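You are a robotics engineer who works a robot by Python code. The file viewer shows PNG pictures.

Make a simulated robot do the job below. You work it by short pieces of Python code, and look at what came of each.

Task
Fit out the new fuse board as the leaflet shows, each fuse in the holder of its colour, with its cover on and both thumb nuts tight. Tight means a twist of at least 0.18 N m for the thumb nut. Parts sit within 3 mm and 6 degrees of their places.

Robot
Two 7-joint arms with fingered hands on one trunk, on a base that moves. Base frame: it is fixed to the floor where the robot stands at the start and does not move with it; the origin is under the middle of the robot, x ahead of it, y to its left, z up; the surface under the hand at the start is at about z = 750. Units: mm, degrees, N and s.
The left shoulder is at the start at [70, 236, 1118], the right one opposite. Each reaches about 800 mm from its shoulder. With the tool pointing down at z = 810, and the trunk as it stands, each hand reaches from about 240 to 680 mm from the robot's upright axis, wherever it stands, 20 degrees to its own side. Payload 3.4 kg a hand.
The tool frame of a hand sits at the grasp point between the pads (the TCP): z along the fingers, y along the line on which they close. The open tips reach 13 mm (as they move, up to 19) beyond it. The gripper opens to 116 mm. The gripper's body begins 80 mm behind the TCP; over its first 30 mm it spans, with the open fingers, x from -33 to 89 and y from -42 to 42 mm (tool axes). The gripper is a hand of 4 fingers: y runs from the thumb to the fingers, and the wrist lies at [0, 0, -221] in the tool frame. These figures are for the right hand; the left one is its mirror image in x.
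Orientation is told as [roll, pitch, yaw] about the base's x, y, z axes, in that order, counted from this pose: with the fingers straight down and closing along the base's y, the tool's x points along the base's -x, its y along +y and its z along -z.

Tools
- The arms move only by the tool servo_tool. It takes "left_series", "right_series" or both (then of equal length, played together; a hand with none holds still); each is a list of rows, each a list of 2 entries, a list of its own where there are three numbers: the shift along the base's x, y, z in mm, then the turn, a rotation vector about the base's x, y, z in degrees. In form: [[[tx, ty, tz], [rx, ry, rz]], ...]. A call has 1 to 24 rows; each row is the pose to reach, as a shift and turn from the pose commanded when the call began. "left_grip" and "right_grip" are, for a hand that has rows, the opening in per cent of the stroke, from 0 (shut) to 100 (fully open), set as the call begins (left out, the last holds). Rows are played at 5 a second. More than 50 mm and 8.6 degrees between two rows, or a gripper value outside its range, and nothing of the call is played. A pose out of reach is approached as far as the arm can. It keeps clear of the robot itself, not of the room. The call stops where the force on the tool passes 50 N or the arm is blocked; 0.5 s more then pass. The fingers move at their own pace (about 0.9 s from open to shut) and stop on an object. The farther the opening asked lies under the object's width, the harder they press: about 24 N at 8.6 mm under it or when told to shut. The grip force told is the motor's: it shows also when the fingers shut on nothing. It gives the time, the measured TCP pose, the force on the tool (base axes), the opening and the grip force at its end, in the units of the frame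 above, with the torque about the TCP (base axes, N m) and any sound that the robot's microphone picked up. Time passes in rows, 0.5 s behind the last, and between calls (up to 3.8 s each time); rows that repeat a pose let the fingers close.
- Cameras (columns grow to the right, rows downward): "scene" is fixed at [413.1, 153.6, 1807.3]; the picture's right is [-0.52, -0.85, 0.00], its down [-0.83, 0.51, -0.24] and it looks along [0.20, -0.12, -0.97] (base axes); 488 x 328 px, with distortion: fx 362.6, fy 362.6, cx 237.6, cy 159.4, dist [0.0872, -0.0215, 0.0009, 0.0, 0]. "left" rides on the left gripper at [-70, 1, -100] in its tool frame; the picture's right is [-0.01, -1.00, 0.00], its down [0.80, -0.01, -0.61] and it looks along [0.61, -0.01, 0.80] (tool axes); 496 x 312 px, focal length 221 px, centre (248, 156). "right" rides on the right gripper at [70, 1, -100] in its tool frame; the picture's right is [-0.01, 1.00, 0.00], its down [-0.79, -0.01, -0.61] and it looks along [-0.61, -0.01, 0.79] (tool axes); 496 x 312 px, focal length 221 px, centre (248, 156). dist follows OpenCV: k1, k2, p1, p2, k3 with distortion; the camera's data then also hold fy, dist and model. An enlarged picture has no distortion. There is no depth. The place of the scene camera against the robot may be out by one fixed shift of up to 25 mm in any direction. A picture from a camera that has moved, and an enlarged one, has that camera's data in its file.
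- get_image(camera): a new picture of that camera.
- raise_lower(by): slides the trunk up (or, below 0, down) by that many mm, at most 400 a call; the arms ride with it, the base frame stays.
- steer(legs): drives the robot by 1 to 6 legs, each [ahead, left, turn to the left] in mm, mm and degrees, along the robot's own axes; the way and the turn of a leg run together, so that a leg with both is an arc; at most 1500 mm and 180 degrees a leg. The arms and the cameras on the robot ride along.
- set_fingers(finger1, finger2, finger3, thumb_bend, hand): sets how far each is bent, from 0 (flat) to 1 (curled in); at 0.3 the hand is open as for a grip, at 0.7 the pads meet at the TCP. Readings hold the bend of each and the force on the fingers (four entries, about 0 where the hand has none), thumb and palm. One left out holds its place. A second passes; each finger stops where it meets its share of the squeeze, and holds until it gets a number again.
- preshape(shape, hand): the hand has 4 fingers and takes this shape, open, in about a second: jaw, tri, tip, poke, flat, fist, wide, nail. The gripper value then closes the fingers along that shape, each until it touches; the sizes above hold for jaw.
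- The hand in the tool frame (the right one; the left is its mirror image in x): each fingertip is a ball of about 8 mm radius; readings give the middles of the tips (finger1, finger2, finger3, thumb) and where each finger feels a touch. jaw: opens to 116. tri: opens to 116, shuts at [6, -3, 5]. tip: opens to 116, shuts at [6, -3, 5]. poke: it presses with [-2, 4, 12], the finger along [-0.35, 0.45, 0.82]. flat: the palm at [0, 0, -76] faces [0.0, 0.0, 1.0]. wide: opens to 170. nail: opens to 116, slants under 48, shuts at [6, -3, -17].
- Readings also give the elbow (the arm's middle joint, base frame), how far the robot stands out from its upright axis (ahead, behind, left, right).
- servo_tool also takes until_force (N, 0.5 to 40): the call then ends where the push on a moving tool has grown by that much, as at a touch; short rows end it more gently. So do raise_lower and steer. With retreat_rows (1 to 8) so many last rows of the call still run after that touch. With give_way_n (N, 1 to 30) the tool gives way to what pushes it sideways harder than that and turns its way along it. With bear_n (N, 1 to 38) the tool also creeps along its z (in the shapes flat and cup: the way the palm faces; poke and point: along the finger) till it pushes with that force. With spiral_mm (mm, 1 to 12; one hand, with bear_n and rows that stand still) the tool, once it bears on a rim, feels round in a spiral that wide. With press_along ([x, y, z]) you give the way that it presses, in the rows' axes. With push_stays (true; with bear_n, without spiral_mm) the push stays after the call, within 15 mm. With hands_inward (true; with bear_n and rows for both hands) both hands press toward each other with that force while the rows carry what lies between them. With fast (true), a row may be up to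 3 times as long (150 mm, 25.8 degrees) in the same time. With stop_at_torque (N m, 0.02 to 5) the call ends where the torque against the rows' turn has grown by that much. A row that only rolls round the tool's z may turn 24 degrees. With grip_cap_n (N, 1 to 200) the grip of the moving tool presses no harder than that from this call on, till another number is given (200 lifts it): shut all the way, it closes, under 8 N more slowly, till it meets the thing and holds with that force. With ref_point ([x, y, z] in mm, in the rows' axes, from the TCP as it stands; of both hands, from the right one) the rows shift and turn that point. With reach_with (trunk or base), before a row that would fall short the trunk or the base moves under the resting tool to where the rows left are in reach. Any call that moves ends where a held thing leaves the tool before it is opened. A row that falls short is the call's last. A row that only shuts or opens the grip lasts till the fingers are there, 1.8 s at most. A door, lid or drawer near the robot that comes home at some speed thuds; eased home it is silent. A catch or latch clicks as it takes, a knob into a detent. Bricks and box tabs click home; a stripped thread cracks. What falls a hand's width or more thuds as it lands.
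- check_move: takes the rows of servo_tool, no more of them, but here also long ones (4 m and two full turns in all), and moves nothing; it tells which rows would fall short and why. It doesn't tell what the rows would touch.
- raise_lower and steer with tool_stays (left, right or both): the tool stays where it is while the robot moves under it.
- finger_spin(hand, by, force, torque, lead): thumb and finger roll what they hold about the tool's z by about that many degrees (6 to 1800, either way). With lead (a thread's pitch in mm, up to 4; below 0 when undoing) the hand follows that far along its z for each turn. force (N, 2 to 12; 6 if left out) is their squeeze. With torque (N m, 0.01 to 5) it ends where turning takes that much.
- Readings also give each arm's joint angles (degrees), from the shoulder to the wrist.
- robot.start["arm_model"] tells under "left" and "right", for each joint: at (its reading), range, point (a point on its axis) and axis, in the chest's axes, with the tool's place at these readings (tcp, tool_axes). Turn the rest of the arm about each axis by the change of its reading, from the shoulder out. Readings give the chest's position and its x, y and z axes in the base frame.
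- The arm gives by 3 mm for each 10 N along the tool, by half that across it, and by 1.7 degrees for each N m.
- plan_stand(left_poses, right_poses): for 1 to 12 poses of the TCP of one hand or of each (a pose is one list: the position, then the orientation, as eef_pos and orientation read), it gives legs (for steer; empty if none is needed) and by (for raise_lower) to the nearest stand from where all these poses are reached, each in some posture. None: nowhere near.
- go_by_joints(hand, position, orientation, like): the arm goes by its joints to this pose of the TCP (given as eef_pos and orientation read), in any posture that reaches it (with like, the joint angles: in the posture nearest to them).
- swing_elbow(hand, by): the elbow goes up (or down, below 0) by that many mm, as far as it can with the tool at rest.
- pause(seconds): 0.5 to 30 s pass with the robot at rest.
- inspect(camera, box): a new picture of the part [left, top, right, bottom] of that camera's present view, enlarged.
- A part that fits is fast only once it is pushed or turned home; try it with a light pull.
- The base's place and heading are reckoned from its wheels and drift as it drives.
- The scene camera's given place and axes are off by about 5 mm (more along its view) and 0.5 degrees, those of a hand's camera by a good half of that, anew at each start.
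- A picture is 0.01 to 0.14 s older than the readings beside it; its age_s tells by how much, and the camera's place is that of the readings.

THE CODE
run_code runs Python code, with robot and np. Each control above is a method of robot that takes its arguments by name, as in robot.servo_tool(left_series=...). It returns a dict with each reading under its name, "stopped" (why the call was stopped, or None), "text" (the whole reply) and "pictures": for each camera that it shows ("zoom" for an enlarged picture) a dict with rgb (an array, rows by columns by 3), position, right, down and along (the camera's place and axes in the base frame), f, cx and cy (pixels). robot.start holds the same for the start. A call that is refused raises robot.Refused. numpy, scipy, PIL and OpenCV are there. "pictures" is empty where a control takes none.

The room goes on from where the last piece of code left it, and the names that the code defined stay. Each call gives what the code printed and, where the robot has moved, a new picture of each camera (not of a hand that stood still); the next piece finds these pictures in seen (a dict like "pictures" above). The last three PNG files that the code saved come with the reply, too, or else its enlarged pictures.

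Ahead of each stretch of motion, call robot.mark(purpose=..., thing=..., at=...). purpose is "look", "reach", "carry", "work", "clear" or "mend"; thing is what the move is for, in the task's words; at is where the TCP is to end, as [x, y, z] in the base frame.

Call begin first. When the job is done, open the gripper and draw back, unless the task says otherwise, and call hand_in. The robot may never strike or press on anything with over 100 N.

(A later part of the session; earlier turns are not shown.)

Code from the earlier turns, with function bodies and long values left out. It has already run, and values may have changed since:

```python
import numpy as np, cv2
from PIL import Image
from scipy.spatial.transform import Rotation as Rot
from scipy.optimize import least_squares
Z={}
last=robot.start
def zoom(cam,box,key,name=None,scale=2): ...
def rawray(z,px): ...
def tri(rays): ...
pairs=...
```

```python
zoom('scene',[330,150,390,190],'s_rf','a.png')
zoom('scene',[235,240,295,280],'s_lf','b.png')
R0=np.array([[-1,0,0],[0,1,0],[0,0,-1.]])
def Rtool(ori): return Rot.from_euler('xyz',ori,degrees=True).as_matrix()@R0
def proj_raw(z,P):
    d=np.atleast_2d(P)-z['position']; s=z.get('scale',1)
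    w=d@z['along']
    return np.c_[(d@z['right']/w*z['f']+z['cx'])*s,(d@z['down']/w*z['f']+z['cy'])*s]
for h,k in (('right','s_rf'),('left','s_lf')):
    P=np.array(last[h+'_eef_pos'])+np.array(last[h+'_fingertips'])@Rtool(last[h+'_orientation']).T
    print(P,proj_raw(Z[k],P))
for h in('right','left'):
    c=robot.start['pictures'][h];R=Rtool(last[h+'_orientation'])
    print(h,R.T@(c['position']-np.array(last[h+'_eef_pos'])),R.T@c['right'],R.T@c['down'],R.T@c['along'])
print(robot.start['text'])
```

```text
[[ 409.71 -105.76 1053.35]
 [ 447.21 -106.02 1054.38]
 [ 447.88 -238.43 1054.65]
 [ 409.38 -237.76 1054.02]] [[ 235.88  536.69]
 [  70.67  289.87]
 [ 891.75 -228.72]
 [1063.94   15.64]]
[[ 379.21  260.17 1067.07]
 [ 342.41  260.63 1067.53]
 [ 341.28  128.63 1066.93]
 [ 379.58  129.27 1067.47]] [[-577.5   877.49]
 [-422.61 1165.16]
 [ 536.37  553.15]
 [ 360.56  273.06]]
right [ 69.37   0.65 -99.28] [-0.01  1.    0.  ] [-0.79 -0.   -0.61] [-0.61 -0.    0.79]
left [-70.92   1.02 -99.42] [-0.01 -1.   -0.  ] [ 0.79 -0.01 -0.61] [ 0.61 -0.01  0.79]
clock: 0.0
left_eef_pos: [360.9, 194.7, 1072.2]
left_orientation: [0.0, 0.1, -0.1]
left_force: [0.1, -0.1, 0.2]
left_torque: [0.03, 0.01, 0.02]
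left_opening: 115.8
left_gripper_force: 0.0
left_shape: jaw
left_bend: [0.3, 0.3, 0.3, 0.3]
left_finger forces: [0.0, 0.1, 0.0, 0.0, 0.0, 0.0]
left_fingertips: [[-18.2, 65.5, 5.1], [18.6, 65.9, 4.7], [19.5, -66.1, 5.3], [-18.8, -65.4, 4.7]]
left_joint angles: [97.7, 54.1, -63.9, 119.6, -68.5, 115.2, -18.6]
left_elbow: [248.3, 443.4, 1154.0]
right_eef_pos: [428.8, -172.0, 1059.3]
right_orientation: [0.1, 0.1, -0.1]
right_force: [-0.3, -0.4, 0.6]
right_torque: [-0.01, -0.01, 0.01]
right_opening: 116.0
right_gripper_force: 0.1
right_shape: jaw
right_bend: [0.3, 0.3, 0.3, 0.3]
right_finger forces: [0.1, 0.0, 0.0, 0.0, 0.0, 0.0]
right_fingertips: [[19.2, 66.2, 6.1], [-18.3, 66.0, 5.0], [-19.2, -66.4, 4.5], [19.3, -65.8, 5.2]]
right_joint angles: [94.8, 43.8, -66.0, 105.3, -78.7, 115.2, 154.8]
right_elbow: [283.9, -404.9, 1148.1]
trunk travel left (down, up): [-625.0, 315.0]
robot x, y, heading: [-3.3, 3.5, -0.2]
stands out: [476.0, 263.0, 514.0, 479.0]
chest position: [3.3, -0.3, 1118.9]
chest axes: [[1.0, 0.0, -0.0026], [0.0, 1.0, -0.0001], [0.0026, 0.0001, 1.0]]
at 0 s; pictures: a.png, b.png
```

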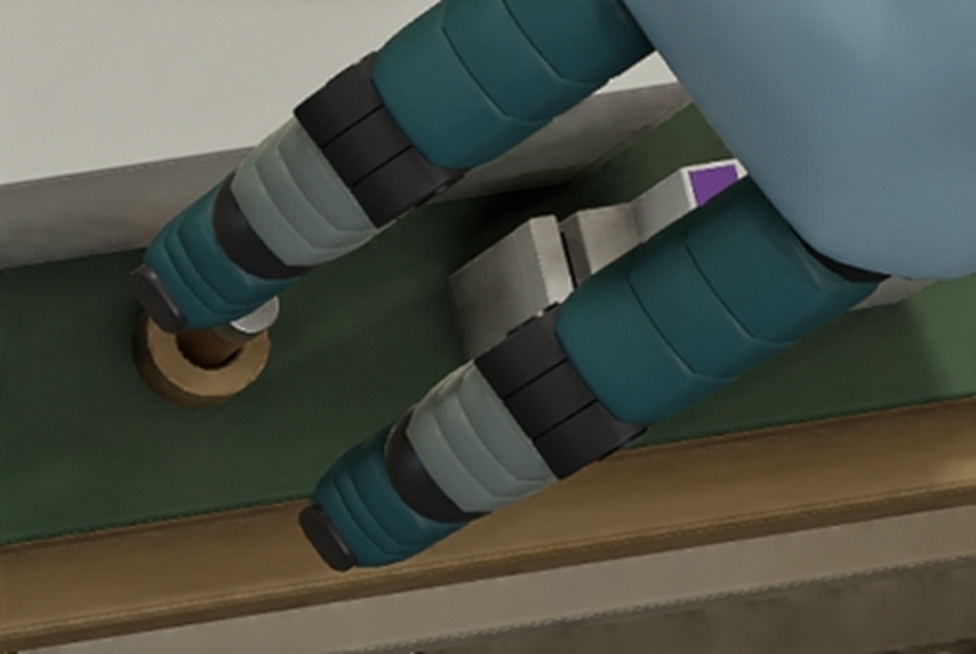

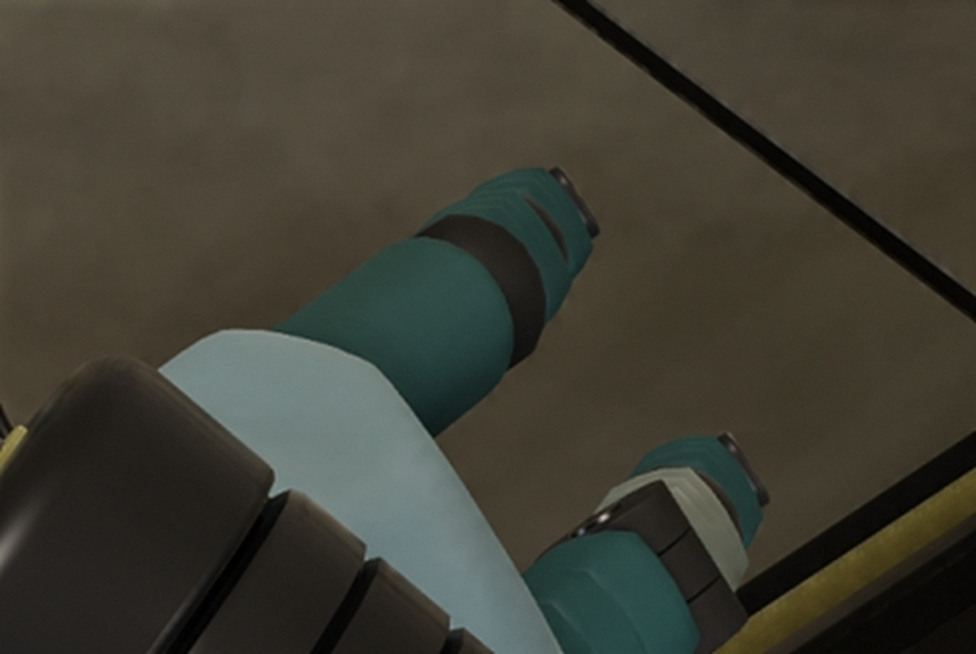

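```python
S0=robot.start['pictures']['scene']
CAL={'scene':np.zeros(6),'right':np.zeros(6),'left':np.zeros(6)}
def cam_of(z,cal=None):
    cal=CAL if cal is None else cal
    c=cal[z['cam']]
    Rc=np.c_[z['right'],z['down'],z['along']]
    U,_,Vt=np.linalg.svd(Rc);Rc=U@Vt
    if z['cam']=='scene':
        return np.array(z['position'])+c[:3], Rc@Rot.from_rotvec(np.radians(c[3:])).as_matrix()
    return np.array(z['position'])+Rc@c[:3], Rc@Rot.from_rotvec(np.radians(c[3:])).as_matrix()
def proj(z,P,cal=None):
    o,R=cam_of(z,cal); d=(np.atleast_2d(P)-o)@R; s=z.get('scale',1)
    return np.c_[(d[:,0]/d[:,2]*z['f']+z['cx'])*s,(d[:,1]/d[:,2]*z['f']+z['cy'])*s]
def ray(z,px,cal=None):
    o,R=cam_of(z,cal); s=z.get('scale',1)
    d=R@np.array([(px[0]/s-z['cx'])/z['f'],(px[1]/s-z['cy'])/z['f'],1]); return o,d/np.linalg.norm(d)
def onz(k,px,h):
    o,d=ray(Z[k],px); return o+d*(h-o[2])/d[2]
tips=[('s_rf',(195,278),[447.8,-106,1054.3]),('s_rf',(365,517),[409.8,-106,1054.3]),('s_lf',(530,228),[379.9,128.7,1067.2]),('s_lf',(700,492),[341.9,128.7,1067.2])]
names=list(pairs)
groups=[['plateFR','plateBR'],['woodFR','woodBR','woodFL'],['covA','covB','covHole','win1','win2','win3','win4'],['blueC1','blueC2']]
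P0=np.array([tri([rawray(Z[a],p) for a,p in pairs[k]])[0] for k in names])
def res(x):
    cal={'scene':x[:6],'right':x[6:12]};P=x[12:].reshape(-1,3);r=[]
    for k,p in zip(names,P):
        for a,px in pairs[k]: r+=list((proj(Z[a],p,cal)[0]-px)/1.5)
    for a,px,p in tips: r+=list((proj(Z[a],p,cal)[0]-px)/12)
    for g in groups:
        zz=np.array([P[names.index(k),2] for k in g]); r+=list((zz-zz.mean())/0.2)
    r+=list(x[:3]/15)+list(x[3:6]/0.4)+list(x[6:9]/2)+list(x[9:12]/0.25)
    return np.array(r)
s=least_squares(res,np.r_[np.zeros(12),P0.ravel()])
print(s.x[:12],s.cost)
C=np.linalg.inv(s.jac.T@s.jac);print(np.sqrt(np.diag(C))[:15])
for k,p in zip(names,s.x[12:].reshape(-1,3)):print(k,p)
print(s.fun[:len(names)*4].reshape(-1,4),s.fun[len(names)*4:len(names)*4+8])
CAL['scene']=s.x[:6].copy();CAL['right']=s.x[6:12].copy()
```

```text
[ 9.58 13.61 18.27 -0.4  -0.32  0.29 -0.01 -0.62 -0.58  0.15 -0.1  -0.32] 21.419460530945905
[4.12 3.81 4.69 0.28 0.3  0.19 1.6  1.62 1.7  0.19 0.19 0.18 1.81 1.62 4.08]
plateFR [492.22 -79.02 777.31]
plateBR [ 630.95 -139.88  777.36]
woodFR [467.   -89.99 769.2 ]
woodBR [ 644.55 -163.77  769.31]
woodFL [580.19 172.39 769.29]
postR [ 617.96 -117.57  864.6 ]
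capP [ 700.58 -125.26  767.13]
covA [ 738.21 -231.09  830.82]
covB [ 500.97 -130.22  830.84]
covHole [ 708.72 -252.05  830.81]
win1 [ 681.43 -271.01  830.82]
win2 [ 662.51 -315.22  830.84]
win3 [ 493.49 -243.29  830.83]
win4 [ 512.08 -199.4   830.83]
fuseP [ 468.54 -152.6   791.75]
blueC1 [512.63 -49.51 779.79]
blueC2 [542.25  18.87 779.8 ]
[[ 0.53 -0.22  0.56  0.19]
 [-0.52  0.03 -0.54 -0.42]
 [ 1.99  2.42  0.39  3.05]
 [-1.04 -0.06 -1.02 -0.96]
 [-0.42 -0.7   0.01 -1.08]
 [ 0.05 -0.14  0.09 -0.08]
 [ 0.24 -0.54  0.5  -0.39]
 [-0.58  1.15 -0.61  0.57]
 [-0.55  0.08 -0.35 -0.21]
 [ 0.69 -0.07  0.34  0.22]
 [-0.33  0.65 -0.52  0.49]
 [-0.32 -0.19 -0.14 -0.35]
 [-0.1  -0.2   0.01 -0.16]
 [-0.31 -0.02 -0.17 -0.14]
 [-0.01  0.23 -0.06  0.09]
 [ 0.09 -0.97  0.59 -0.71]
 [-0.11 -0.84  0.38 -0.8 ]] [ 0.04 -0.37  0.01 -0.14  0.07 -0.02 -0.05  0.7 ]
at 0 s; pictures: none, as the robot has not moved
```

```python
pl=[onz('s_board',p,777.3) for p in [(157,585),(840,481),(768,80),(100,175)]]
print(np.array(pl)); O=np.mean(pl,0)
du=(pl[1]-pl[0])+(pl[2]-pl[3]); TH=np.degrees(np.arctan2(du[1],du[0])); print(O,TH)
def Rz(a): return Rot.from_euler('z',a,degrees=True).as_matrix()
def T(p): 
    p=np.array(p,float); q=(p-np.r_[O[:2],0])@Rz(TH); return q
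def B(q): return np.array(q,float)@Rz(TH).T+np.r_[O[:2],0]
print('plate',T(pl))
print('wood',T([onz('s_board',p,769.3) for p in [(113,646),(899,524),(799,25),(46,135)]]))
print('post tops',T([onz('s_board',p,864.6) for p in [(169,465),(768,65)]]))
print('post feet',T([onz('s_board',p,777.3) for p in [(185,512),(737,141)]]))
print('post shoulder',T([onz('s_board',p,852) for p in [(172,473),(763,77)]]))
print('rail',T([onz('s_board',p,785) for p in [(220,404),(726,330),(709,237),(206,311)]]))
print('ticks',T([onz('s_board',p,785) for p in [(265,349),(315,342),(365,335),(416,327),(466,319),(516,312),(566,304),(617,296),(667,289)]]))
print('cradles',T([onz('s_board',p,780) for p in [(246,498),(253,548),(452,468),(459,518),(527,456),(535,506),(733,425),(741,476)]]))
for k in ['covA','covB','covHole','win1','win2','win3','win4','capP','fuseP']: print(k,T(s.x[12:].reshape(-1,3)[names.index(k)]))
print('cov',T([onz('s_cover',p,830.8) for p in [(267,90),(533,53),(352,500)]]),T(onz('r_cover',(445,154),830.8)),T(onz('r_cover',(374,70),830.8)))
print('robot',T([0,0,0]))
zoom('scene',[115,75,197,130],'s1');zoom('scene',[112,110,194,165],'s2');zoom('scene',[112,155,194,210],'s3')
zoom('scene',[345,85,405,140],'s4','a.png')
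zoom('scene',[160,130,220,175],'s5','b.png')
zoom('scene',[255,65,315,125],'s6','c.png')
```

```text
[[ 588.96  147.98  777.3 ]
 [ 492.27  -78.71  777.3 ]
 [ 630.82 -140.15  777.3 ]
 [ 729.75   87.86  777.3 ]]
[610.45   4.24 777.3 ] -113.27755690938736
plate [[-123.54  -76.54  777.3 ]
 [ 122.91  -75.78  777.3 ]
 [ 124.59   75.78  777.3 ]
 [-123.95   76.54  777.3 ]]
wood [[-142.33  -94.65  769.3 ]
 [ 142.42  -93.09  769.3 ]
 [ 141.43   97.6   769.3 ]
 [-142.13   97.22  769.3 ]]
post tops [[-110.33  -51.16  864.6 ]
 [ 108.89   54.98  864.6 ]]
post feet [[-110.14  -52.04  777.3 ]
 [ 109.11   54.39  777.3 ]]
post shoulder [[-110.16  -51.56  852.  ]
 [ 108.83   54.81  852.  ]]
rail [[-92.2  -16.55 785.  ]
 [ 91.25 -16.79 785.  ]
 [ 91.3   18.14 785.  ]
 [-92.44  18.05 785.  ]]
ticks [[-73.43   1.   785.  ]
 [-55.31   0.87 785.  ]
 [-37.17   0.74 785.  ]
 [-18.61   0.92 785.  ]
 [ -0.38   1.16 785.  ]
 [ 17.8    1.03 785.  ]
 [ 36.07   1.26 785.  ]
 [ 54.71   1.44 785.  ]
 [ 72.94   1.32 785.  ]]
cradles [[-87.86 -50.74 780.  ]
 [-87.93 -68.92 780.  ]
 [-13.58 -50.95 780.  ]
 [-13.94 -69.16 780.  ]
 [ 13.6  -50.64 780.  ]
 [ 13.48 -68.92 780.  ]
 [ 88.34 -50.49 780.  ]
 [ 87.86 -69.16 780.  ]]
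covA [165.69 210.36 830.82]
covB [166.78 -47.43 830.84]
covHole [196.59 191.56 830.81]
win1 [224.8  173.98 830.82]
win2 [272.89 174.07 830.84]
win3 [273.6   -9.62 830.83]
win4 [225.94  -9.88 830.83]
capP [ 83.34 133.98 767.13]
fuseP [200.15 -68.38 791.75]
cov [[166.43 211.4  830.8 ]
 [331.52 211.   830.8 ]
 [167.28 -47.42 830.8 ]] [302.83 -27.12 830.8 ] [333.28 -46.6  830.8 ]
robot [ 245.14 -559.08    0.  ]
at 0 s; pictures: a.png, b.png, c.png
```

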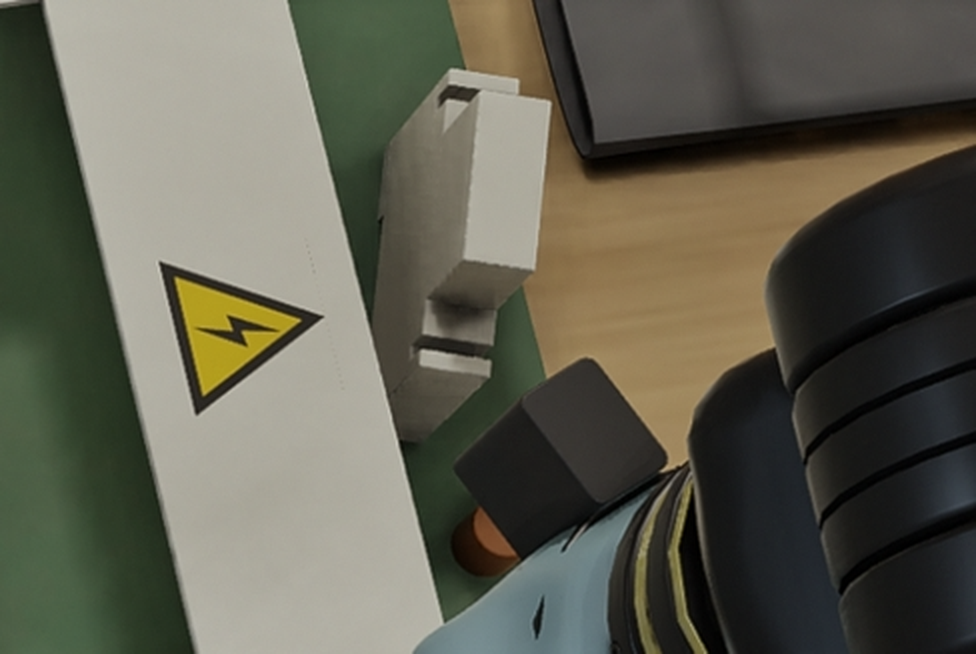

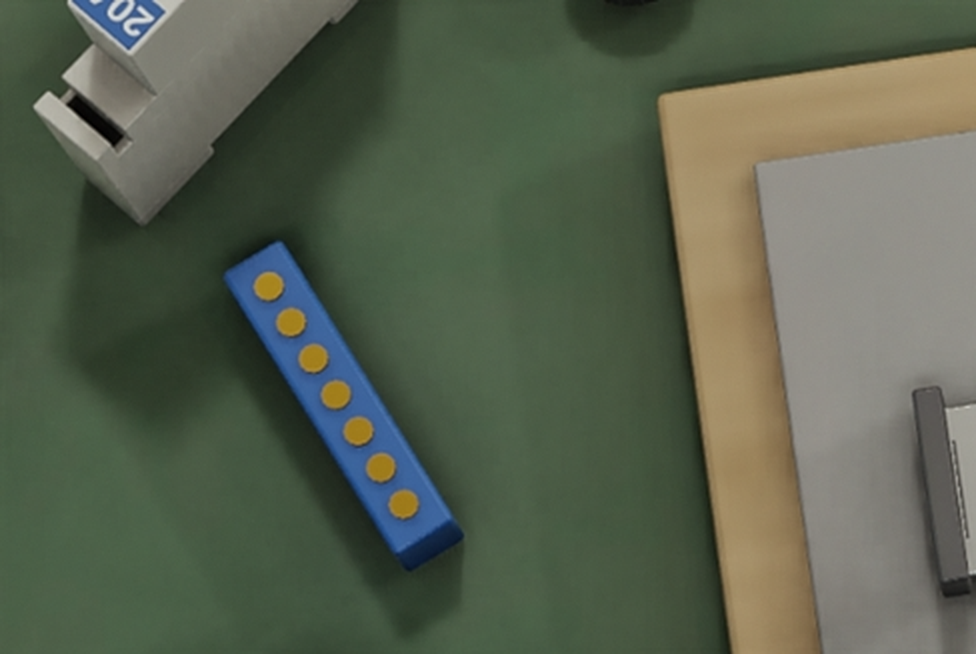

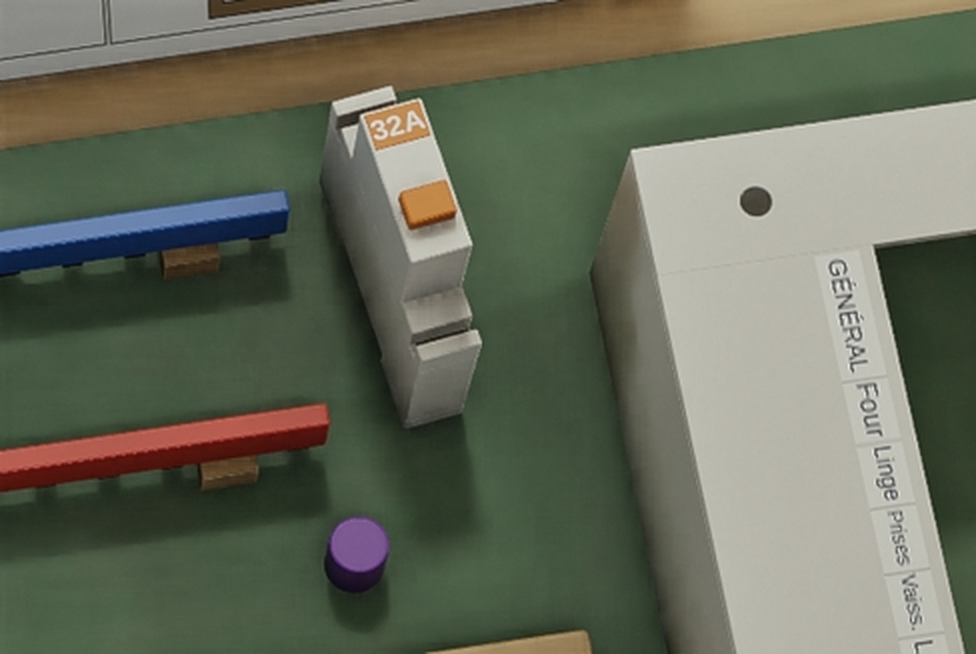

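```python
zoom('scene',[170,70,230,115],'s7','a.png')
# module corner codes: (level, sx, sy): level n nose top, s shoulder top outer, b bottom outer; +y = label end, +x = right when label is away
mod={
'g16':('s3',1,[('n',-1,1,(99,275)),('n',1,1,(171,270)),('n',1,-1,(179,459)),('n',-1,-1,(104,466)),('s',-1,1,(132,224)),('s',1,1,(202,216)),('s',-1,-1,(143,556)),('s',1,-1,(216,549)),('b',1,-1,(271,572)),('b',-1,-1,(202,581)),('b',1,1,(261,258))]),
'h6':('r_6A',1,[('n',1,1,(152,122)),('n',-1,1,(142,201)),('n',-1,-1,(332,277)),('n',1,-1,(347,206)),('s',1,1,(116,76)),('s',-1,1,(108,151)),('s',1,-1,(436,210)),('s',-1,-1,(420,280)),('b',1,1,(183,59)),('b',1,-1,(464,184))]),
'r10':('s1',1,[('n',1,1,(121,462)),('n',1,-1,(270,352)),('n',-1,-1,(312,402)),('n',-1,1,(163,514)),('s',1,1,(95,543)),('s',-1,1,(137,594)),('s',1,-1,(356,350)),('s',-1,-1,(397,398)),('b',-1,-1,(441,468))]),
'b20a':('s2',1,[('n',1,1,(579,238)),('n',1,-1,(707,106)),('n',-1,-1,(757,151)),('n',-1,1,(630,283)),('s',1,1,(551,325)),('s',-1,1,(601,369)),('s',1,-1,(777,91)),('s',-1,-1,(826,135)),('b',-1,-1,(855,199)),('b',-1,1,(641,421))]),
'rcd':('s2',2,[('n',-1,-1,(241,237)),('n',-1,1,(376,353)),('n',1,1,(272,459)),('s',1,-1,(121,330)),('s',-1,-1,(223,226)),('b',1,1,(407,582)),('b',-1,1,(501,482))]),
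'h2':('s3',1,[('n',1,1,(575,386)),('n',1,-1,(739,276)),('n',-1,-1,(779,334)),('n',-1,1,(616,446)),('s',1,1,(536,446)),('s',-1,1,(577,505)),('s',1,-1,(820,253)),('s',-1,-1,(860,311)),('b',-1,-1,(888,343)),('b',-1,1,(618,532))]),
'o32':('s6',1,[('n',-1,1,(361,112)),('n',1,1,(422,98)),('n',1,-1,(472,246)),('n',-1,-1,(411,262)),('s',-1,1,(333,101)),('s',1,1,(393,86)),('s',1,-1,(481,343)),('s',-1,-1,(419,360)),('b',-1,-1,(405,428)),('b',1,-1,(463,413))]),
'blank':('s4',1,[('n',-1,1,(480,92)),('n',1,1,(551,100)),('n',1,-1,(535,271)),('n',-1,-1,(462,261)),('s',-1,1,(449,68)),('s',1,1,(519,77)),('s',-1,-1,(419,366)),('s',1,-1,(490,376))]),
}
def mpt(lv,sx,sy,nw,D):
    w,Ln,L,hs,hn=D[:5]; W=w+(nw-1)*18.2
    return np.array([sx*W/2,sy*(Ln if lv=='n' else L)/2,{'n':hn,'s':hs,'b':0}[lv]])
mn=list(mod)
x0=[17.8,45,85,50,68,752.]
for k in mn:
    zk,nw,pts=mod[k]
    q=np.array([T(onz(zk,p[3],{'n':820,'s':802,'b':752}[p[0]])) for p in pts]); sy=np.array([p[2] for p in pts])
    d=q[sy>0].mean(0)-q[sy<0].mean(0)
    x0+=list(q.mean(0)[:2])+[np.degrees(np.arctan2(d[1],d[0]))-90]
def resm(x):
    r=[]
    for i,k in enumerate(mn):
        zk,nw,pts=mod[k];u,v,a=x[6+3*i:9+3*i]
        for lv,sx,sy,px in pts:
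            r+=list(proj(Z[zk],B(Rz(a)@mpt(lv,sx,sy,nw,x)+[u,v,x[5]]))[0]-px)
    r.append((x[5]-752)/1.)
    return np.array(r)
sm=least_squares(resm,x0,loss='soft_l1');print(sm.x[:6],np.sqrt(np.mean(sm.fun**2)))
j=0
for i,k in enumerate(mn):
    n=2*len(mod[k][2]);print(k,sm.x[6+3*i:9+3*i],np.abs(sm.fun[j:j+n]).max());j+=n
```

```text
[ 17.27  45.03  80.61  49.06  75.8  753.76] 1.118710136282139
g16 [-369.81  -31.17   -2.6 ] 4.011446096659512
h6 [344.27 -70.61 -89.13] 4.392214453144561
r10 [-325.31  182.95 -238.83] 1.4809441701268042
b20a [-229.37  122.67 -229.9 ] 1.74919398368678
rcd [-331.21   98.87 -139.18] 2.8884668853355606
h2 [-245.25  -48.26 -243.1 ] 1.5348830162789682
o32 [107.06 212.24   7.6 ] 2.2899563906087224
blank [375.24 110.97 -18.46] 2.5674955586741817
at 0 s; pictures: a.png
```

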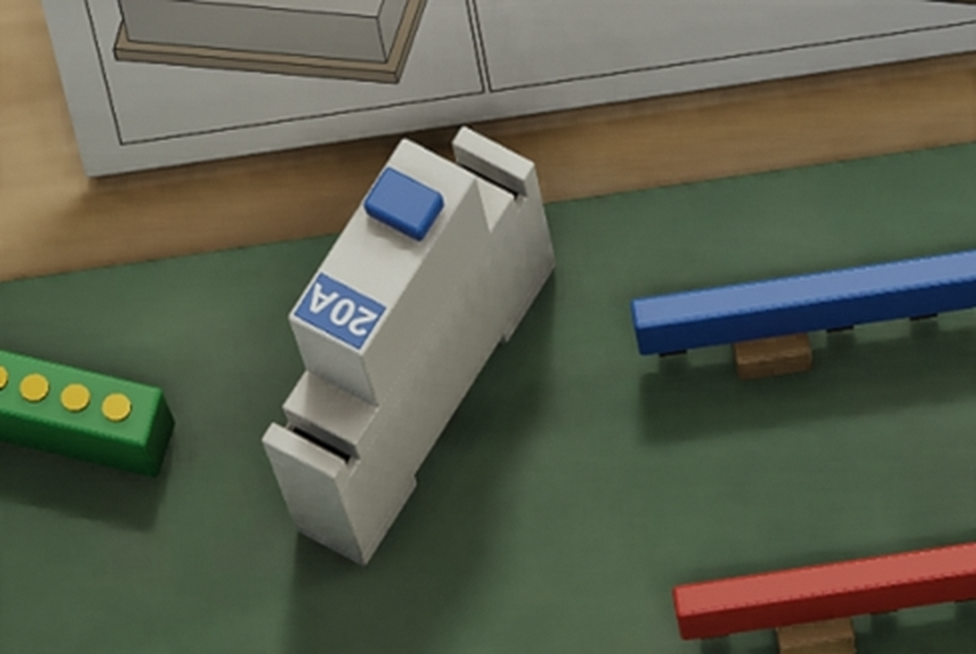

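```python
mod['b20b']=('s7',1,[('n',1,1,(289,319)),('n',1,-1,(403,139)),('n',-1,-1,(476,176)),('n',-1,1,(362,355)),('s',1,1,(262,439)),('s',-1,1,(334,477)),('s',1,-1,(464,126)),('s',-1,-1,(534,163)),('b',-1,-1,(555,267)),('b',-1,1,(364,565)),('b',1,1,(294,529))])
mn=list(mod)
sm=least_squares(resm,np.r_[sm.x,-130,210,-215],loss='soft_l1');print(sm.x[:6],np.sqrt(np.mean(sm.fun**2)))
MP={k:sm.x[6+3*i:9+3*i].copy() for i,k in enumerate(mn)};print(MP)
for h in (769,772,775):
  print(h,'green tb top',T([onz('s1',p,h) for p in [(486,197),(741,257),(726,306),(469,244)]]).ravel())
print('green tb bottom',T([onz('s1',p,753) for p in [(484,271),(737,329),(751,286)]]).ravel())
print('green dots',T([onz('s1',p,772) for p in [(503,225),(603,249),(703,273)]]).ravel())
print('blue dots',T([onz('s5',p,772) for p in [(268,286),(336,395),(403,504)]]).ravel())
print('blue top',T([onz('s5',p,772) for p in [(223,274),(279,240),(451,517),(396,552)]]).ravel(),T([onz('s5',p,753) for p in [(409,572),(465,538)]]).ravel())
print('nuts',T(onz('s1',(303,266),765)),T(onz('s_bars',(171,518),765)),T([onz('s1',p,765) for p in [(251,268),(356,268)]]))
for nm,a,b in [('redR',('s6',(327,405)),('r_bars',(390,314))),('redL',('s7',(673,589)),('r_bars',(781,431))),('blueR',('s6',(286,191)),('r_bars',(324,417))),('blueL',('s7',(631,300)),('r_bars',(693,520))),('fuseB',('s_rf',(254,310)),('r_6A',(599,326)))]:
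    p,e=tri([ray(Z[a[0]],a[1]),ray(Z[b[0]],b[1])]);print(nm,T(p),e)
print('capB',T(onz('r_6A',(128,470),767)))
print('leaflet bottom',T([onz('s7',(88,177),750),onz('s6',(556,1),750)]))
zoom('scene',[150,0,320,90],'s_leaf')
zoom('scene',[0,0,488,328],'s_all','a.png')
zoom('right',[215,35,275,85],'r_fuses','b.png')
zoom('right',[255,155,335,225],'r_b2','c.png')
```

```text
[ 17.24  44.97  80.53  49.24  75.88 754.  ] 1.1508673622273535
{'g16': array([-369.71,  -31.25,   -2.6 ]), 'h6': array([344.19, -70.7 , -89.14]), 'r10': array([-325.21,  182.8 , -238.83]), 'b20a': array([-229.32,  122.55, -229.91]), 'rcd': array([-331.12,   98.76, -139.17]), 'h2': array([-245.19,  -48.34, -243.1 ]), 'o32': array([106.99, 212.07,   7.62]), 'blank': array([375.08, 110.84, -18.45]), 'b20b': array([-145.74,  233.07, -218.11])}
769 green tb top [-264.93  263.34  769.   -200.49  236.45  769.   -205.88  223.42  769.   -270.63  250.82  769.  ]
772 green tb top [-264.39  261.92  772.   -200.14  235.11  772.   -205.51  222.12  772.   -270.07  249.44  772.  ]
775 green tb top [-263.86  260.5   775.   -199.78  233.77  775.   -205.14  220.81  775.   -269.52  248.05  775.  ]
green tb bottom [-270.37  249.95  753.   -205.69  223.49  753.   -200.67  235.03  753.  ]
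green dots [-260.76  253.4   772.   -235.56  242.77  772.   -210.44  232.16  772.  ]
blue dots [-227.42   67.55  772.   -216.11   42.44  772.   -205.11   17.6   772.  ]
blue top [-236.34   71.49  772.   -224.1    77.    772.   -195.72   13.43  772.   -207.67    7.85  772.  ] [-207.87    7.65  753.   -195.53   13.08  753.  ]
nuts [-315.15  253.07  765.  ] [-144.8   135.95  765.  ] [[-328.73  254.57  765.  ]
 [-301.41  250.41  765.  ]]
redR [ 80.47 173.09 776.07] [0.5456059037359322, 0.54560590373599]
redL [-98.62 172.34 774.96] [0.3192896793234158, 0.31928967932341396]
blueR [ 79.75 239.02 775.  ] [0.10437135682853532, 0.10437135682838636]
blueL [-98.96 239.03 773.42] [0.4573180137132678, 0.457318013713332]
fuseB [255.16 -69.45 796.12] [0.4729767469714011, 0.47297674697141495]
capB [380.63  39.93 767.  ]
leaflet bottom [[-213.39  296.84  750.  ]
 [ 172.14  298.03  750.  ]]
at 0 s; pictures: a.png, b.png, c.png
```

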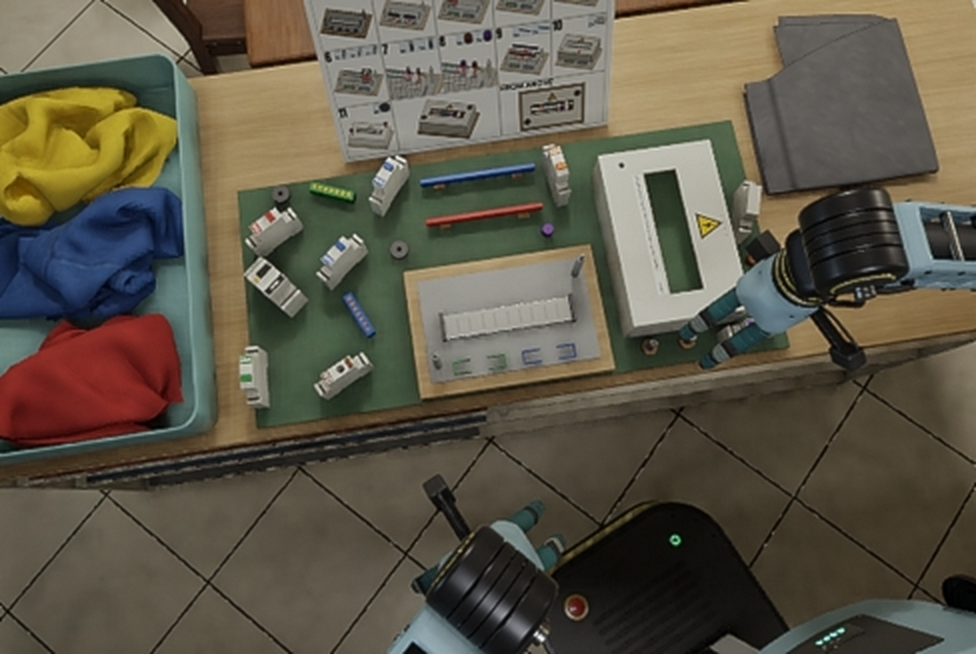

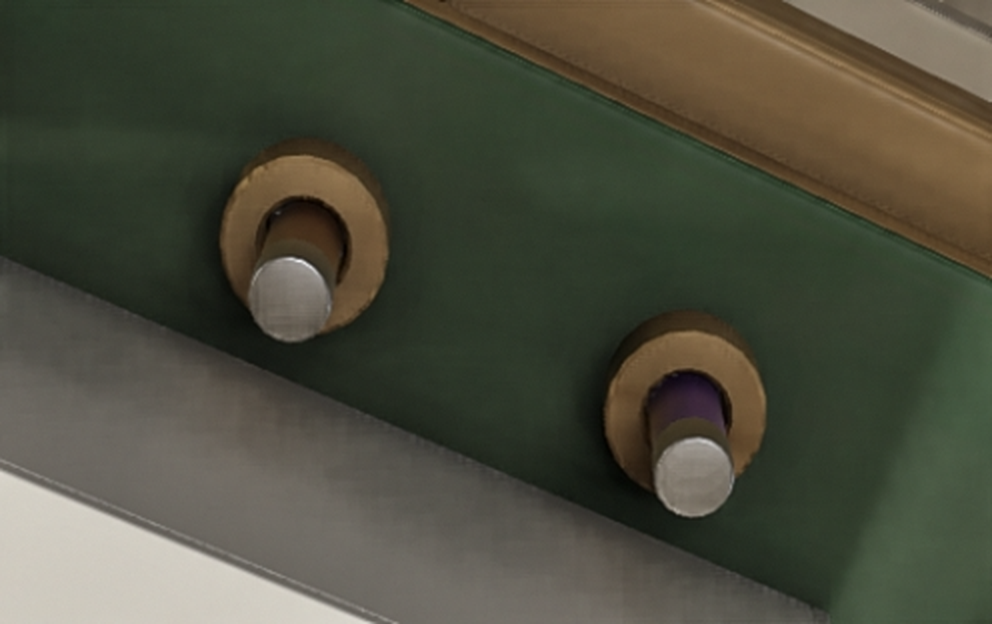

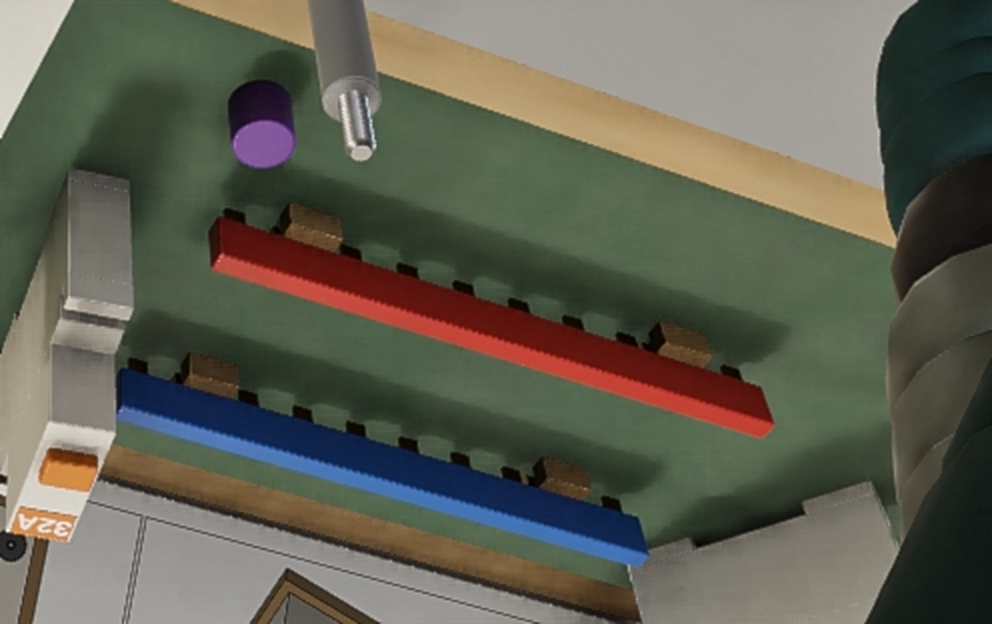

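```python
zoom('scene',[60,170,420,328],'s_front','a.png')
zoom('right',[250,0,496,155],'r_front','b.png')
zoom('left',[220,0,496,175],'l_front','c.png')
zoom('right',[170,190,340,297],'r_leaf');zoom('scene',[238,28,320,83],'s_leaf2');zoom('scene',[228,0,310,55],'s_leaf3')
for a,b in [(('r_leaf',(232,194)),('s_leaf2',(593,228))),(('r_leaf',(412,153)),('s_leaf2',(298,399))),(('r_leaf',(85,447)),('s_leaf3',(850,122))),(('r_leaf',(515,427)),('s_leaf3',(106,385)))]:
    p,e=tri([ray(Z[a[0]],a[1]),ray(Z[b[0]],b[1])]);print(T(p),e)
```

```text
[161.07 334.13 800.06] [0.6446613020375453, 0.6446613020375082]
[ 81.95 314.89 766.88] [0.6894631687306629, 0.6894631687305735]
[192.86 390.8  895.05] [0.7438731739105228, 0.7438731739106137]
[  6.55 369.72 859.19] [0.0212464412166477, 0.021246441216514946]
at 0 s; pictures: a.png, b.png, c.png
```

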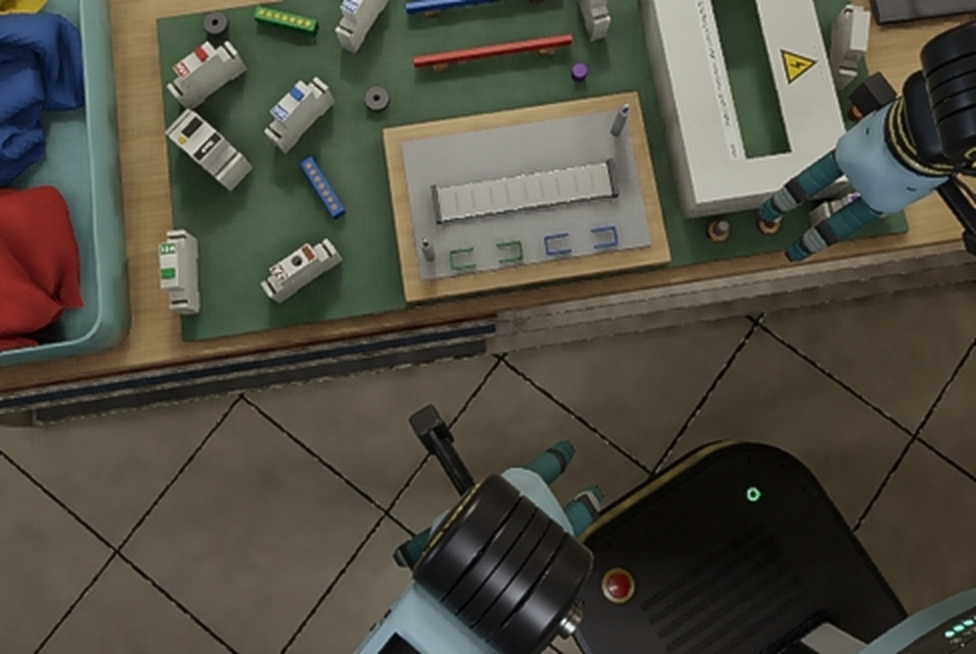

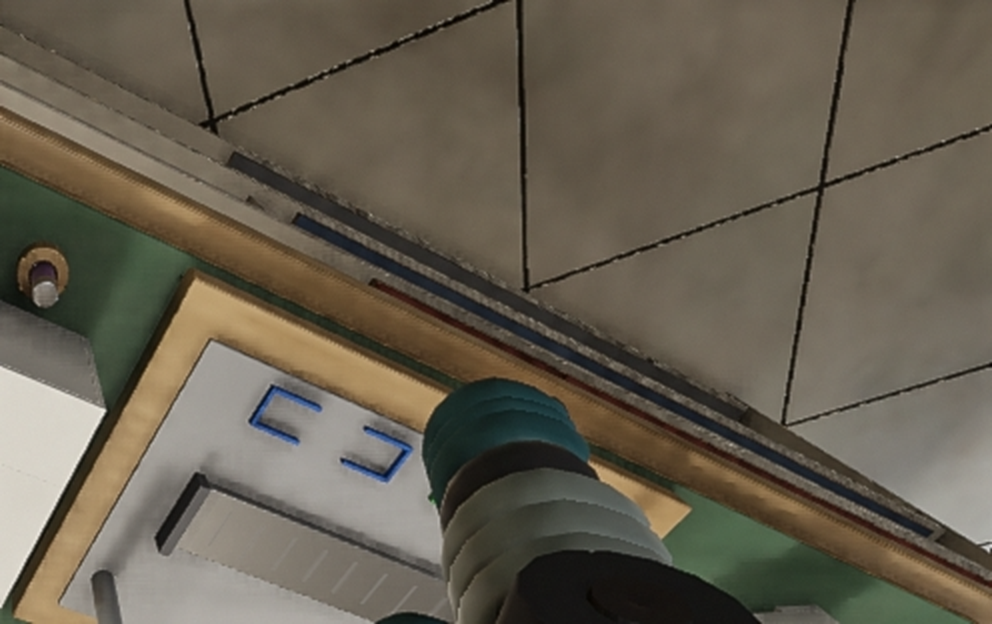

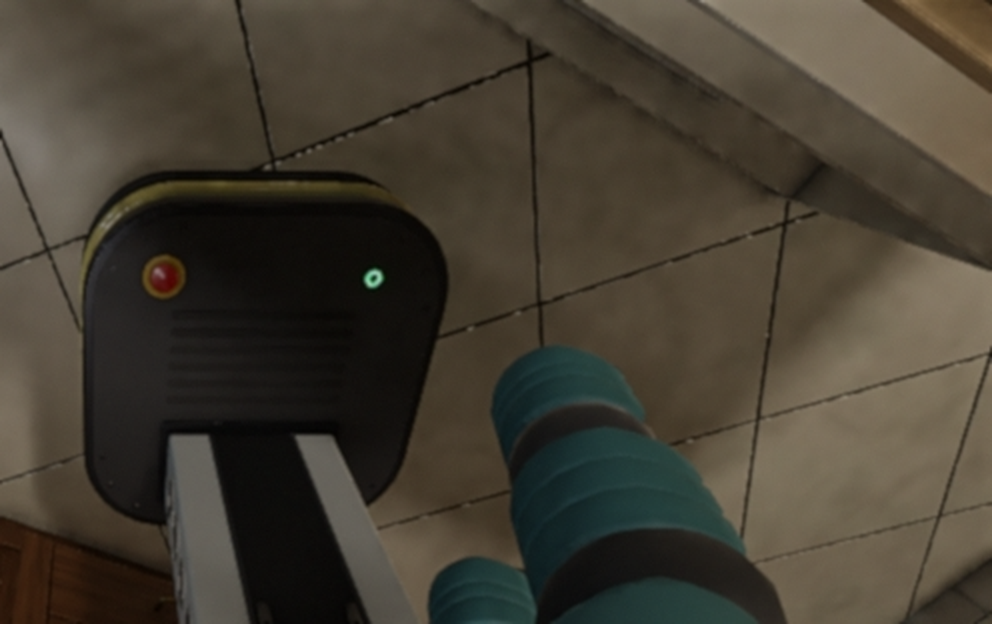

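```python
print('table edge',T([onz('s_front',p,750) for p in [(20,392),(500,313),(950,248)]]))
print('floor line',T([onz('s_front',p,0) for p in [(500,353),(760,315),(40,425)]]))
for nm,a,b in [('basefront led',('s_front',(753,494)),('l_front',(374,278))),('estop',('s_front',(618,585)),('l_front',(164,276))),('blue end',('s_front',(495,323)),('r_front',(297,215))),('grey end',('s_front',(485,343)),('r_front',(232,155))),('red end',('s_front',(494,316)),('r_front',(372,281)))]:
    p,e=tri([ray(Z[a[0]],a[1]),ray(Z[b[0]],b[1])]);print(nm,p,T(p),e)
for h in (60,120,180,240): print(h,onz('s_front',(650,478),h),onz('l_front',(260,181),h))
AM=robot.start['arm_model']
def fk(h,q,full=False):
    m=AM[h];R=np.eye(3);t=np.zeros(3);pts=[];axs=[]
    for i in range(7):
        a=np.array(m['axis'][i]);a=a/np.linalg.norm(a);p=np.array(m['point'][i])
        pts.append(R@p+t);axs.append(R@a)
        Ri=Rot.from_rotvec(a*np.radians(q[i]-m['at'][i])).as_matrix()
        t=R@(p-Ri@p)+t;R=R@Ri
    P=R@np.array(m['tcp'])+t;Rt=R@np.array(m['tool_axes']).T
    return (P,Rt,np.array(pts),np.array(axs)) if full else (P,Rt)
for h in('left','right'):
    P,Rt,pts,axs=fk(h,[0]*7,True);print(h,P,'\n',pts)
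```

```text
table edge [[-559.05 -126.54  750.  ]
 [ -45.08 -119.42  750.  ]
 [ 448.3  -122.26  750.  ]]
floor line [[ -34.81 -108.71    0.  ]
 [ 442.29 -111.16    0.  ]
 [-863.41 -112.77    0.  ]]
basefront led [ 125.72 -125.89  220.96] [ 311.09 -393.84  220.96] [0.6428571108384794, 0.6428571108385625]
estop [124.06 123.55 215.86] [  82.61 -493.94  215.86] [1.605980353239569, 1.605980353239582]
blue end [542.03  80.39 344.66] [-42.91 -92.95 344.66] [4.3366709847958775, 4.336670984795757]
grey end [548.87  94.72  19.81] [-58.77 -92.32  19.81] [3.68569502600752, 3.685695026007512]
red end [539.95  85.73 525.36] [-47.   -96.96 525.36] [0.5982065107507071, 0.5982065107507258]
60 [209.37 -22.71  60.  ] [196.71  -4.75  60.  ]
120 [216.62 -16.26 120.  ] [209.42   6.06 120.  ]
180 [223.87  -9.8  180.  ] [222.12  16.88 180.  ]
240 [231.12  -3.35 240.  ] [234.82  27.69 240.  ]
left [  69.26  236.09 -798.23] 
 [[  67.1   169.      0.3 ]
 [  67.09  235.9     0.31]
 [  67.3   235.95  -81.74]
 [  96.47  235.99 -273.19]
 [  68.05  235.99 -370.4 ]
 [  68.58  236.05 -576.83]
 [  68.73  236.09 -631.83]]
right [  69.26 -236.12 -798.24] 
 [[  67.1  -169.3     0.2 ]
 [  67.11 -236.2     0.19]
 [  67.35 -236.23  -81.86]
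 [  96.48 -236.18 -273.29]
 [  68.12 -236.18 -370.49]
 [  68.61 -236.12 -576.84]
 [  68.76 -236.14 -631.84]]
at 0 s; pictures: none, as the robot has not moved
```

```python
def ik(h,P,R,q0,w=0.02):
    lo,hi=np.array(AM[h]['range']).T
    def f(q):
        p,r=fk(h,q)
        return np.r_[p-P,np.degrees(Rot.from_matrix(r@R.T).as_rotvec())*4,w*(q-q0)*np.array([1,1,1,1,1,1,0.05])]
    s=least_squares(f,np.clip(q0,lo+2.1,hi-2.1),bounds=(lo+2,hi-2),max_nfev=60)
    return s.x,np.linalg.norm(s.fun[:6])
def test(h,u,v,z,yaw,u0,v0,zc):
    P=np.array([v-v0,-(u-u0),z-zc]);R=Rtool([0,0,yaw])
    q0=np.array(AM[h]['at']);q0[6]=np.clip(q0[6]+(yaw if h=='left' else -yaw),-170,170)
    q0[:6]=[60,30,-60,70,-40,80]
    return ik(h,P,R,q0)
tasks=[('left','gtb',-235.6,242.8,768,-113),('left','btb',-216,42.5,768,-156),('left','btb2',-216,42.5,768,24),('left','gpl',-51,-60,792,-90),('left','bpl',51,-60,792,-90),('left','rcd',-331,99,818,-49),('left','rcdpl',-73,1,842,90),
('left','b20b',-146,233,818,52),('left','g16',-370,-31,818,-93),('left','h2',-245,-48,818,27),('left','h2pl',82,1,842,-90),('left','nut1',-315,253,762,0),
('right','o32',107,212,818,98),('right','o32pl',-46,1,842,90),('right','h6',344,-71,818,1),('right','blank',375,111,818,71),('right','bbar',-10,236,772,90),('right','bbar0',-10,236,772,180),('right','fuse',200,-68,790,180),('right','cover',250,82,820,180),('right','covpl',0,0,845,270)]
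for u0,v0,zc in [(-60,-370,1090)]:
    for t in tasks:
        q,e=test(t[0],*t[2:],u0,v0,zc);print(t[:2],q.round(0),round(e,1))
def yawB(yt): return yt+TH+90
lp=[list(B([t[2],t[3],t[4]]))+[0,0,yawB(t[5])] for t in tasks if t[0]=='left']
rp=[list(B([t[2],t[3],t[4]]))+[0,0,yawB(t[5])] for t in tasks if t[0]=='right']
r=robot.plan_stand(left_poses=lp,right_poses=rp);print(r['text'])
```

```text
('left', 'gtb') [  83.   20.  -98.   51.  -90.   77. -170.] 11.0
('left', 'btb') [ 110.   36. -132.  116.  -90.   57. -170.] 15.4
('left', 'btb2') [  68.   47.  -83.  113. -107.   87.   -1.] 0.0
('left', 'gpl') [  78.   18.  -94.  116. -104.   88.  -81.] 0.0
('left', 'bpl') [ 83.  -4. -98.  96. -98.  83. -80.] 0.0
('left', 'rcd') [  70.   59.  -74.  103. -100.   91.  -97.] 0.0
('left', 'rcdpl') [ 82.  23. -88. 110. -97.  92.  87.] 0.0
('left', 'b20b') [ 87.   7. -96.  42. -87.  84.  -2.] 0.0
('left', 'g16') [  55.   86.  -65.  132.  -98.   84. -137.] 0.0
('left', 'h2') [  63.   63.  -74.  137. -104.   93.   10.] 0.0
('left', 'h2pl') [ 89. -10. -94.  78. -90.  86. -92.] 0.0
('left', 'nut1') [ 81.  21. -95.  36. -88.  78. -74.] 0.0
('right', 'o32') [ 85.  26. -91.  63. -93.  85.  30.] 0.0
('right', 'o32pl') [ 82.  23. -88. 110. -97.  92.  87.] 0.0
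('right', 'h6') [ 54. 108. -70. 131. -92.  72. 115.] 0.0
('right', 'blank') [ 67.  70. -70.  86. -97.  88.  34.] 0.0
('right', 'bbar') [  82.   -9. -100.   20.  -84.   79.   29.] 0.1
('right', 'bbar0') [  82.   -8. -100.   20.  -84.   79.  -61.] 0.1
('right', 'fuse') [  52.   82.  -70.  141. -107.   83.  -31.] 0.0
('right', 'cover') [  66.   66.  -71.  106. -100.   90.  -52.] 0.0
('right', 'covpl') [ 80.  32. -84. 117. -98.  94. -96.] 0.0
legs: None
by: None
at 0 s; pictures: scene
```

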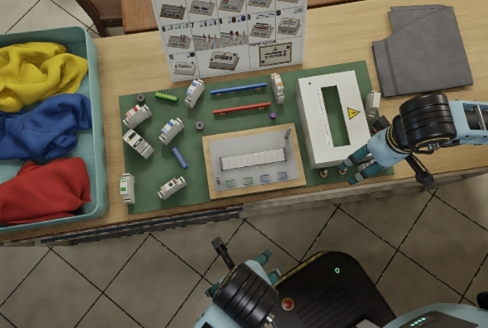

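```python
LOG=[]
def upd(r,show=True,hands=('left','right')):
    global last
    last=r;LOG.append({k:v for k,v in r.items() if k!='pictures'})
    if show:
        print('t',r.get('clock'),'stopped:',r.get('stopped'))
        std=('clock','left_','right_','trunk travel','robot x','stands out','chest')
        for ln in r['text'].split('\n'):
            if not ln.startswith(std): print('  >',ln)
        for h in hands:
            o=r[h+'_orientation']
            print(' ',h,'T',T(r[h+'_eef_pos']),'rpy',o[:2],'yawT',round((o[2]-TH-90+180)%360-180,1),'F',r[h+'_force'],'Tq',r[h+'_torque'],'open',r[h+'_opening'],'g',r[h+'_gripper_force'],'ff',r[h+'_finger forces'])
    return r
tgt=B([-80,-367,0]);th=np.radians(TH+90)
V=np.array([[np.sin(th)/th,-(1-np.cos(th))/th],[(1-np.cos(th))/th,np.sin(th)/th]])
leg=np.linalg.solve(V,tgt[:2]);print(tgt,leg,TH+90)
robot.mark(purpose='reach',thing='green terminal block',at=[float(x) for x in B([-235.6,242.8,772])])
r=upd(robot.steer(legs=[[float(leg[0]),float(leg[1]),float(TH+90)]]))
print(r['robot x, y, heading'],T(r['chest position']),r['chest axes'])
```

```text
[304.94 222.76   0.  ] [255.48 281.63] -23.277556909387357
t 2.8 stopped: None
  left T [-276.35   -6.59 1071.1 ] rpy [0.1, 0.2] yawT 0.5 F [0.2, 0.9, -0.1] Tq [-0.01, 0.0, -0.02] open 115.8 g 0.1 ff [0.1, 0.0, 0.1, 0.0, 0.1, 0.0]
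  right T [  90.13   62.12 1060.  ] rpy [0.0, 0.3] yawT 0.2 F [0.3, 1.1, -0.3] Tq [0.0, 0.0, -0.01] open 116.0 g 0.1 ff [0.0, 0.1, 0.1, 0.0, 0.0, 0.1]
[301.8, 223.2, -22.9] [ -78.88 -363.62 1118.6 ] [[0.9208, -0.3901, -0.0034], [0.3901, 0.9208, -0.0006], [0.0034, -0.0007, 1.0]]
at 3 s; pictures: scene, right, left
```

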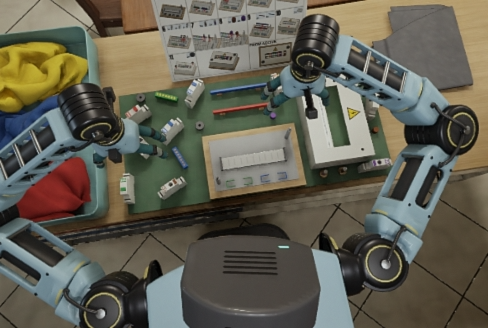

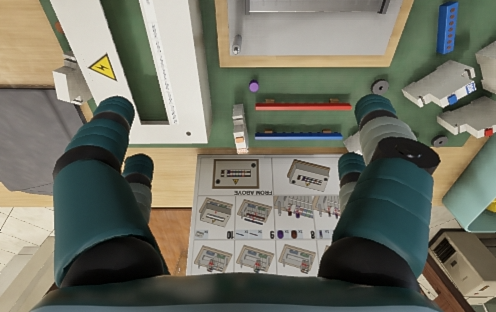

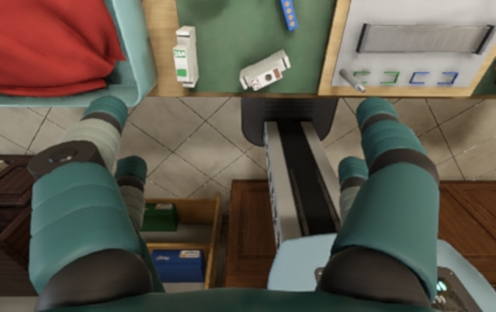

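```python
zoom('left',[325,0,496,107],'l1_board','a.png')
zoom('left',[165,0,325,100],'l1_mods','b.png')
zoom('right',[215,0,425,132],'r1_board','c.png')
```

```text
at 3 s; pictures: a.png, b.png, c.png
```

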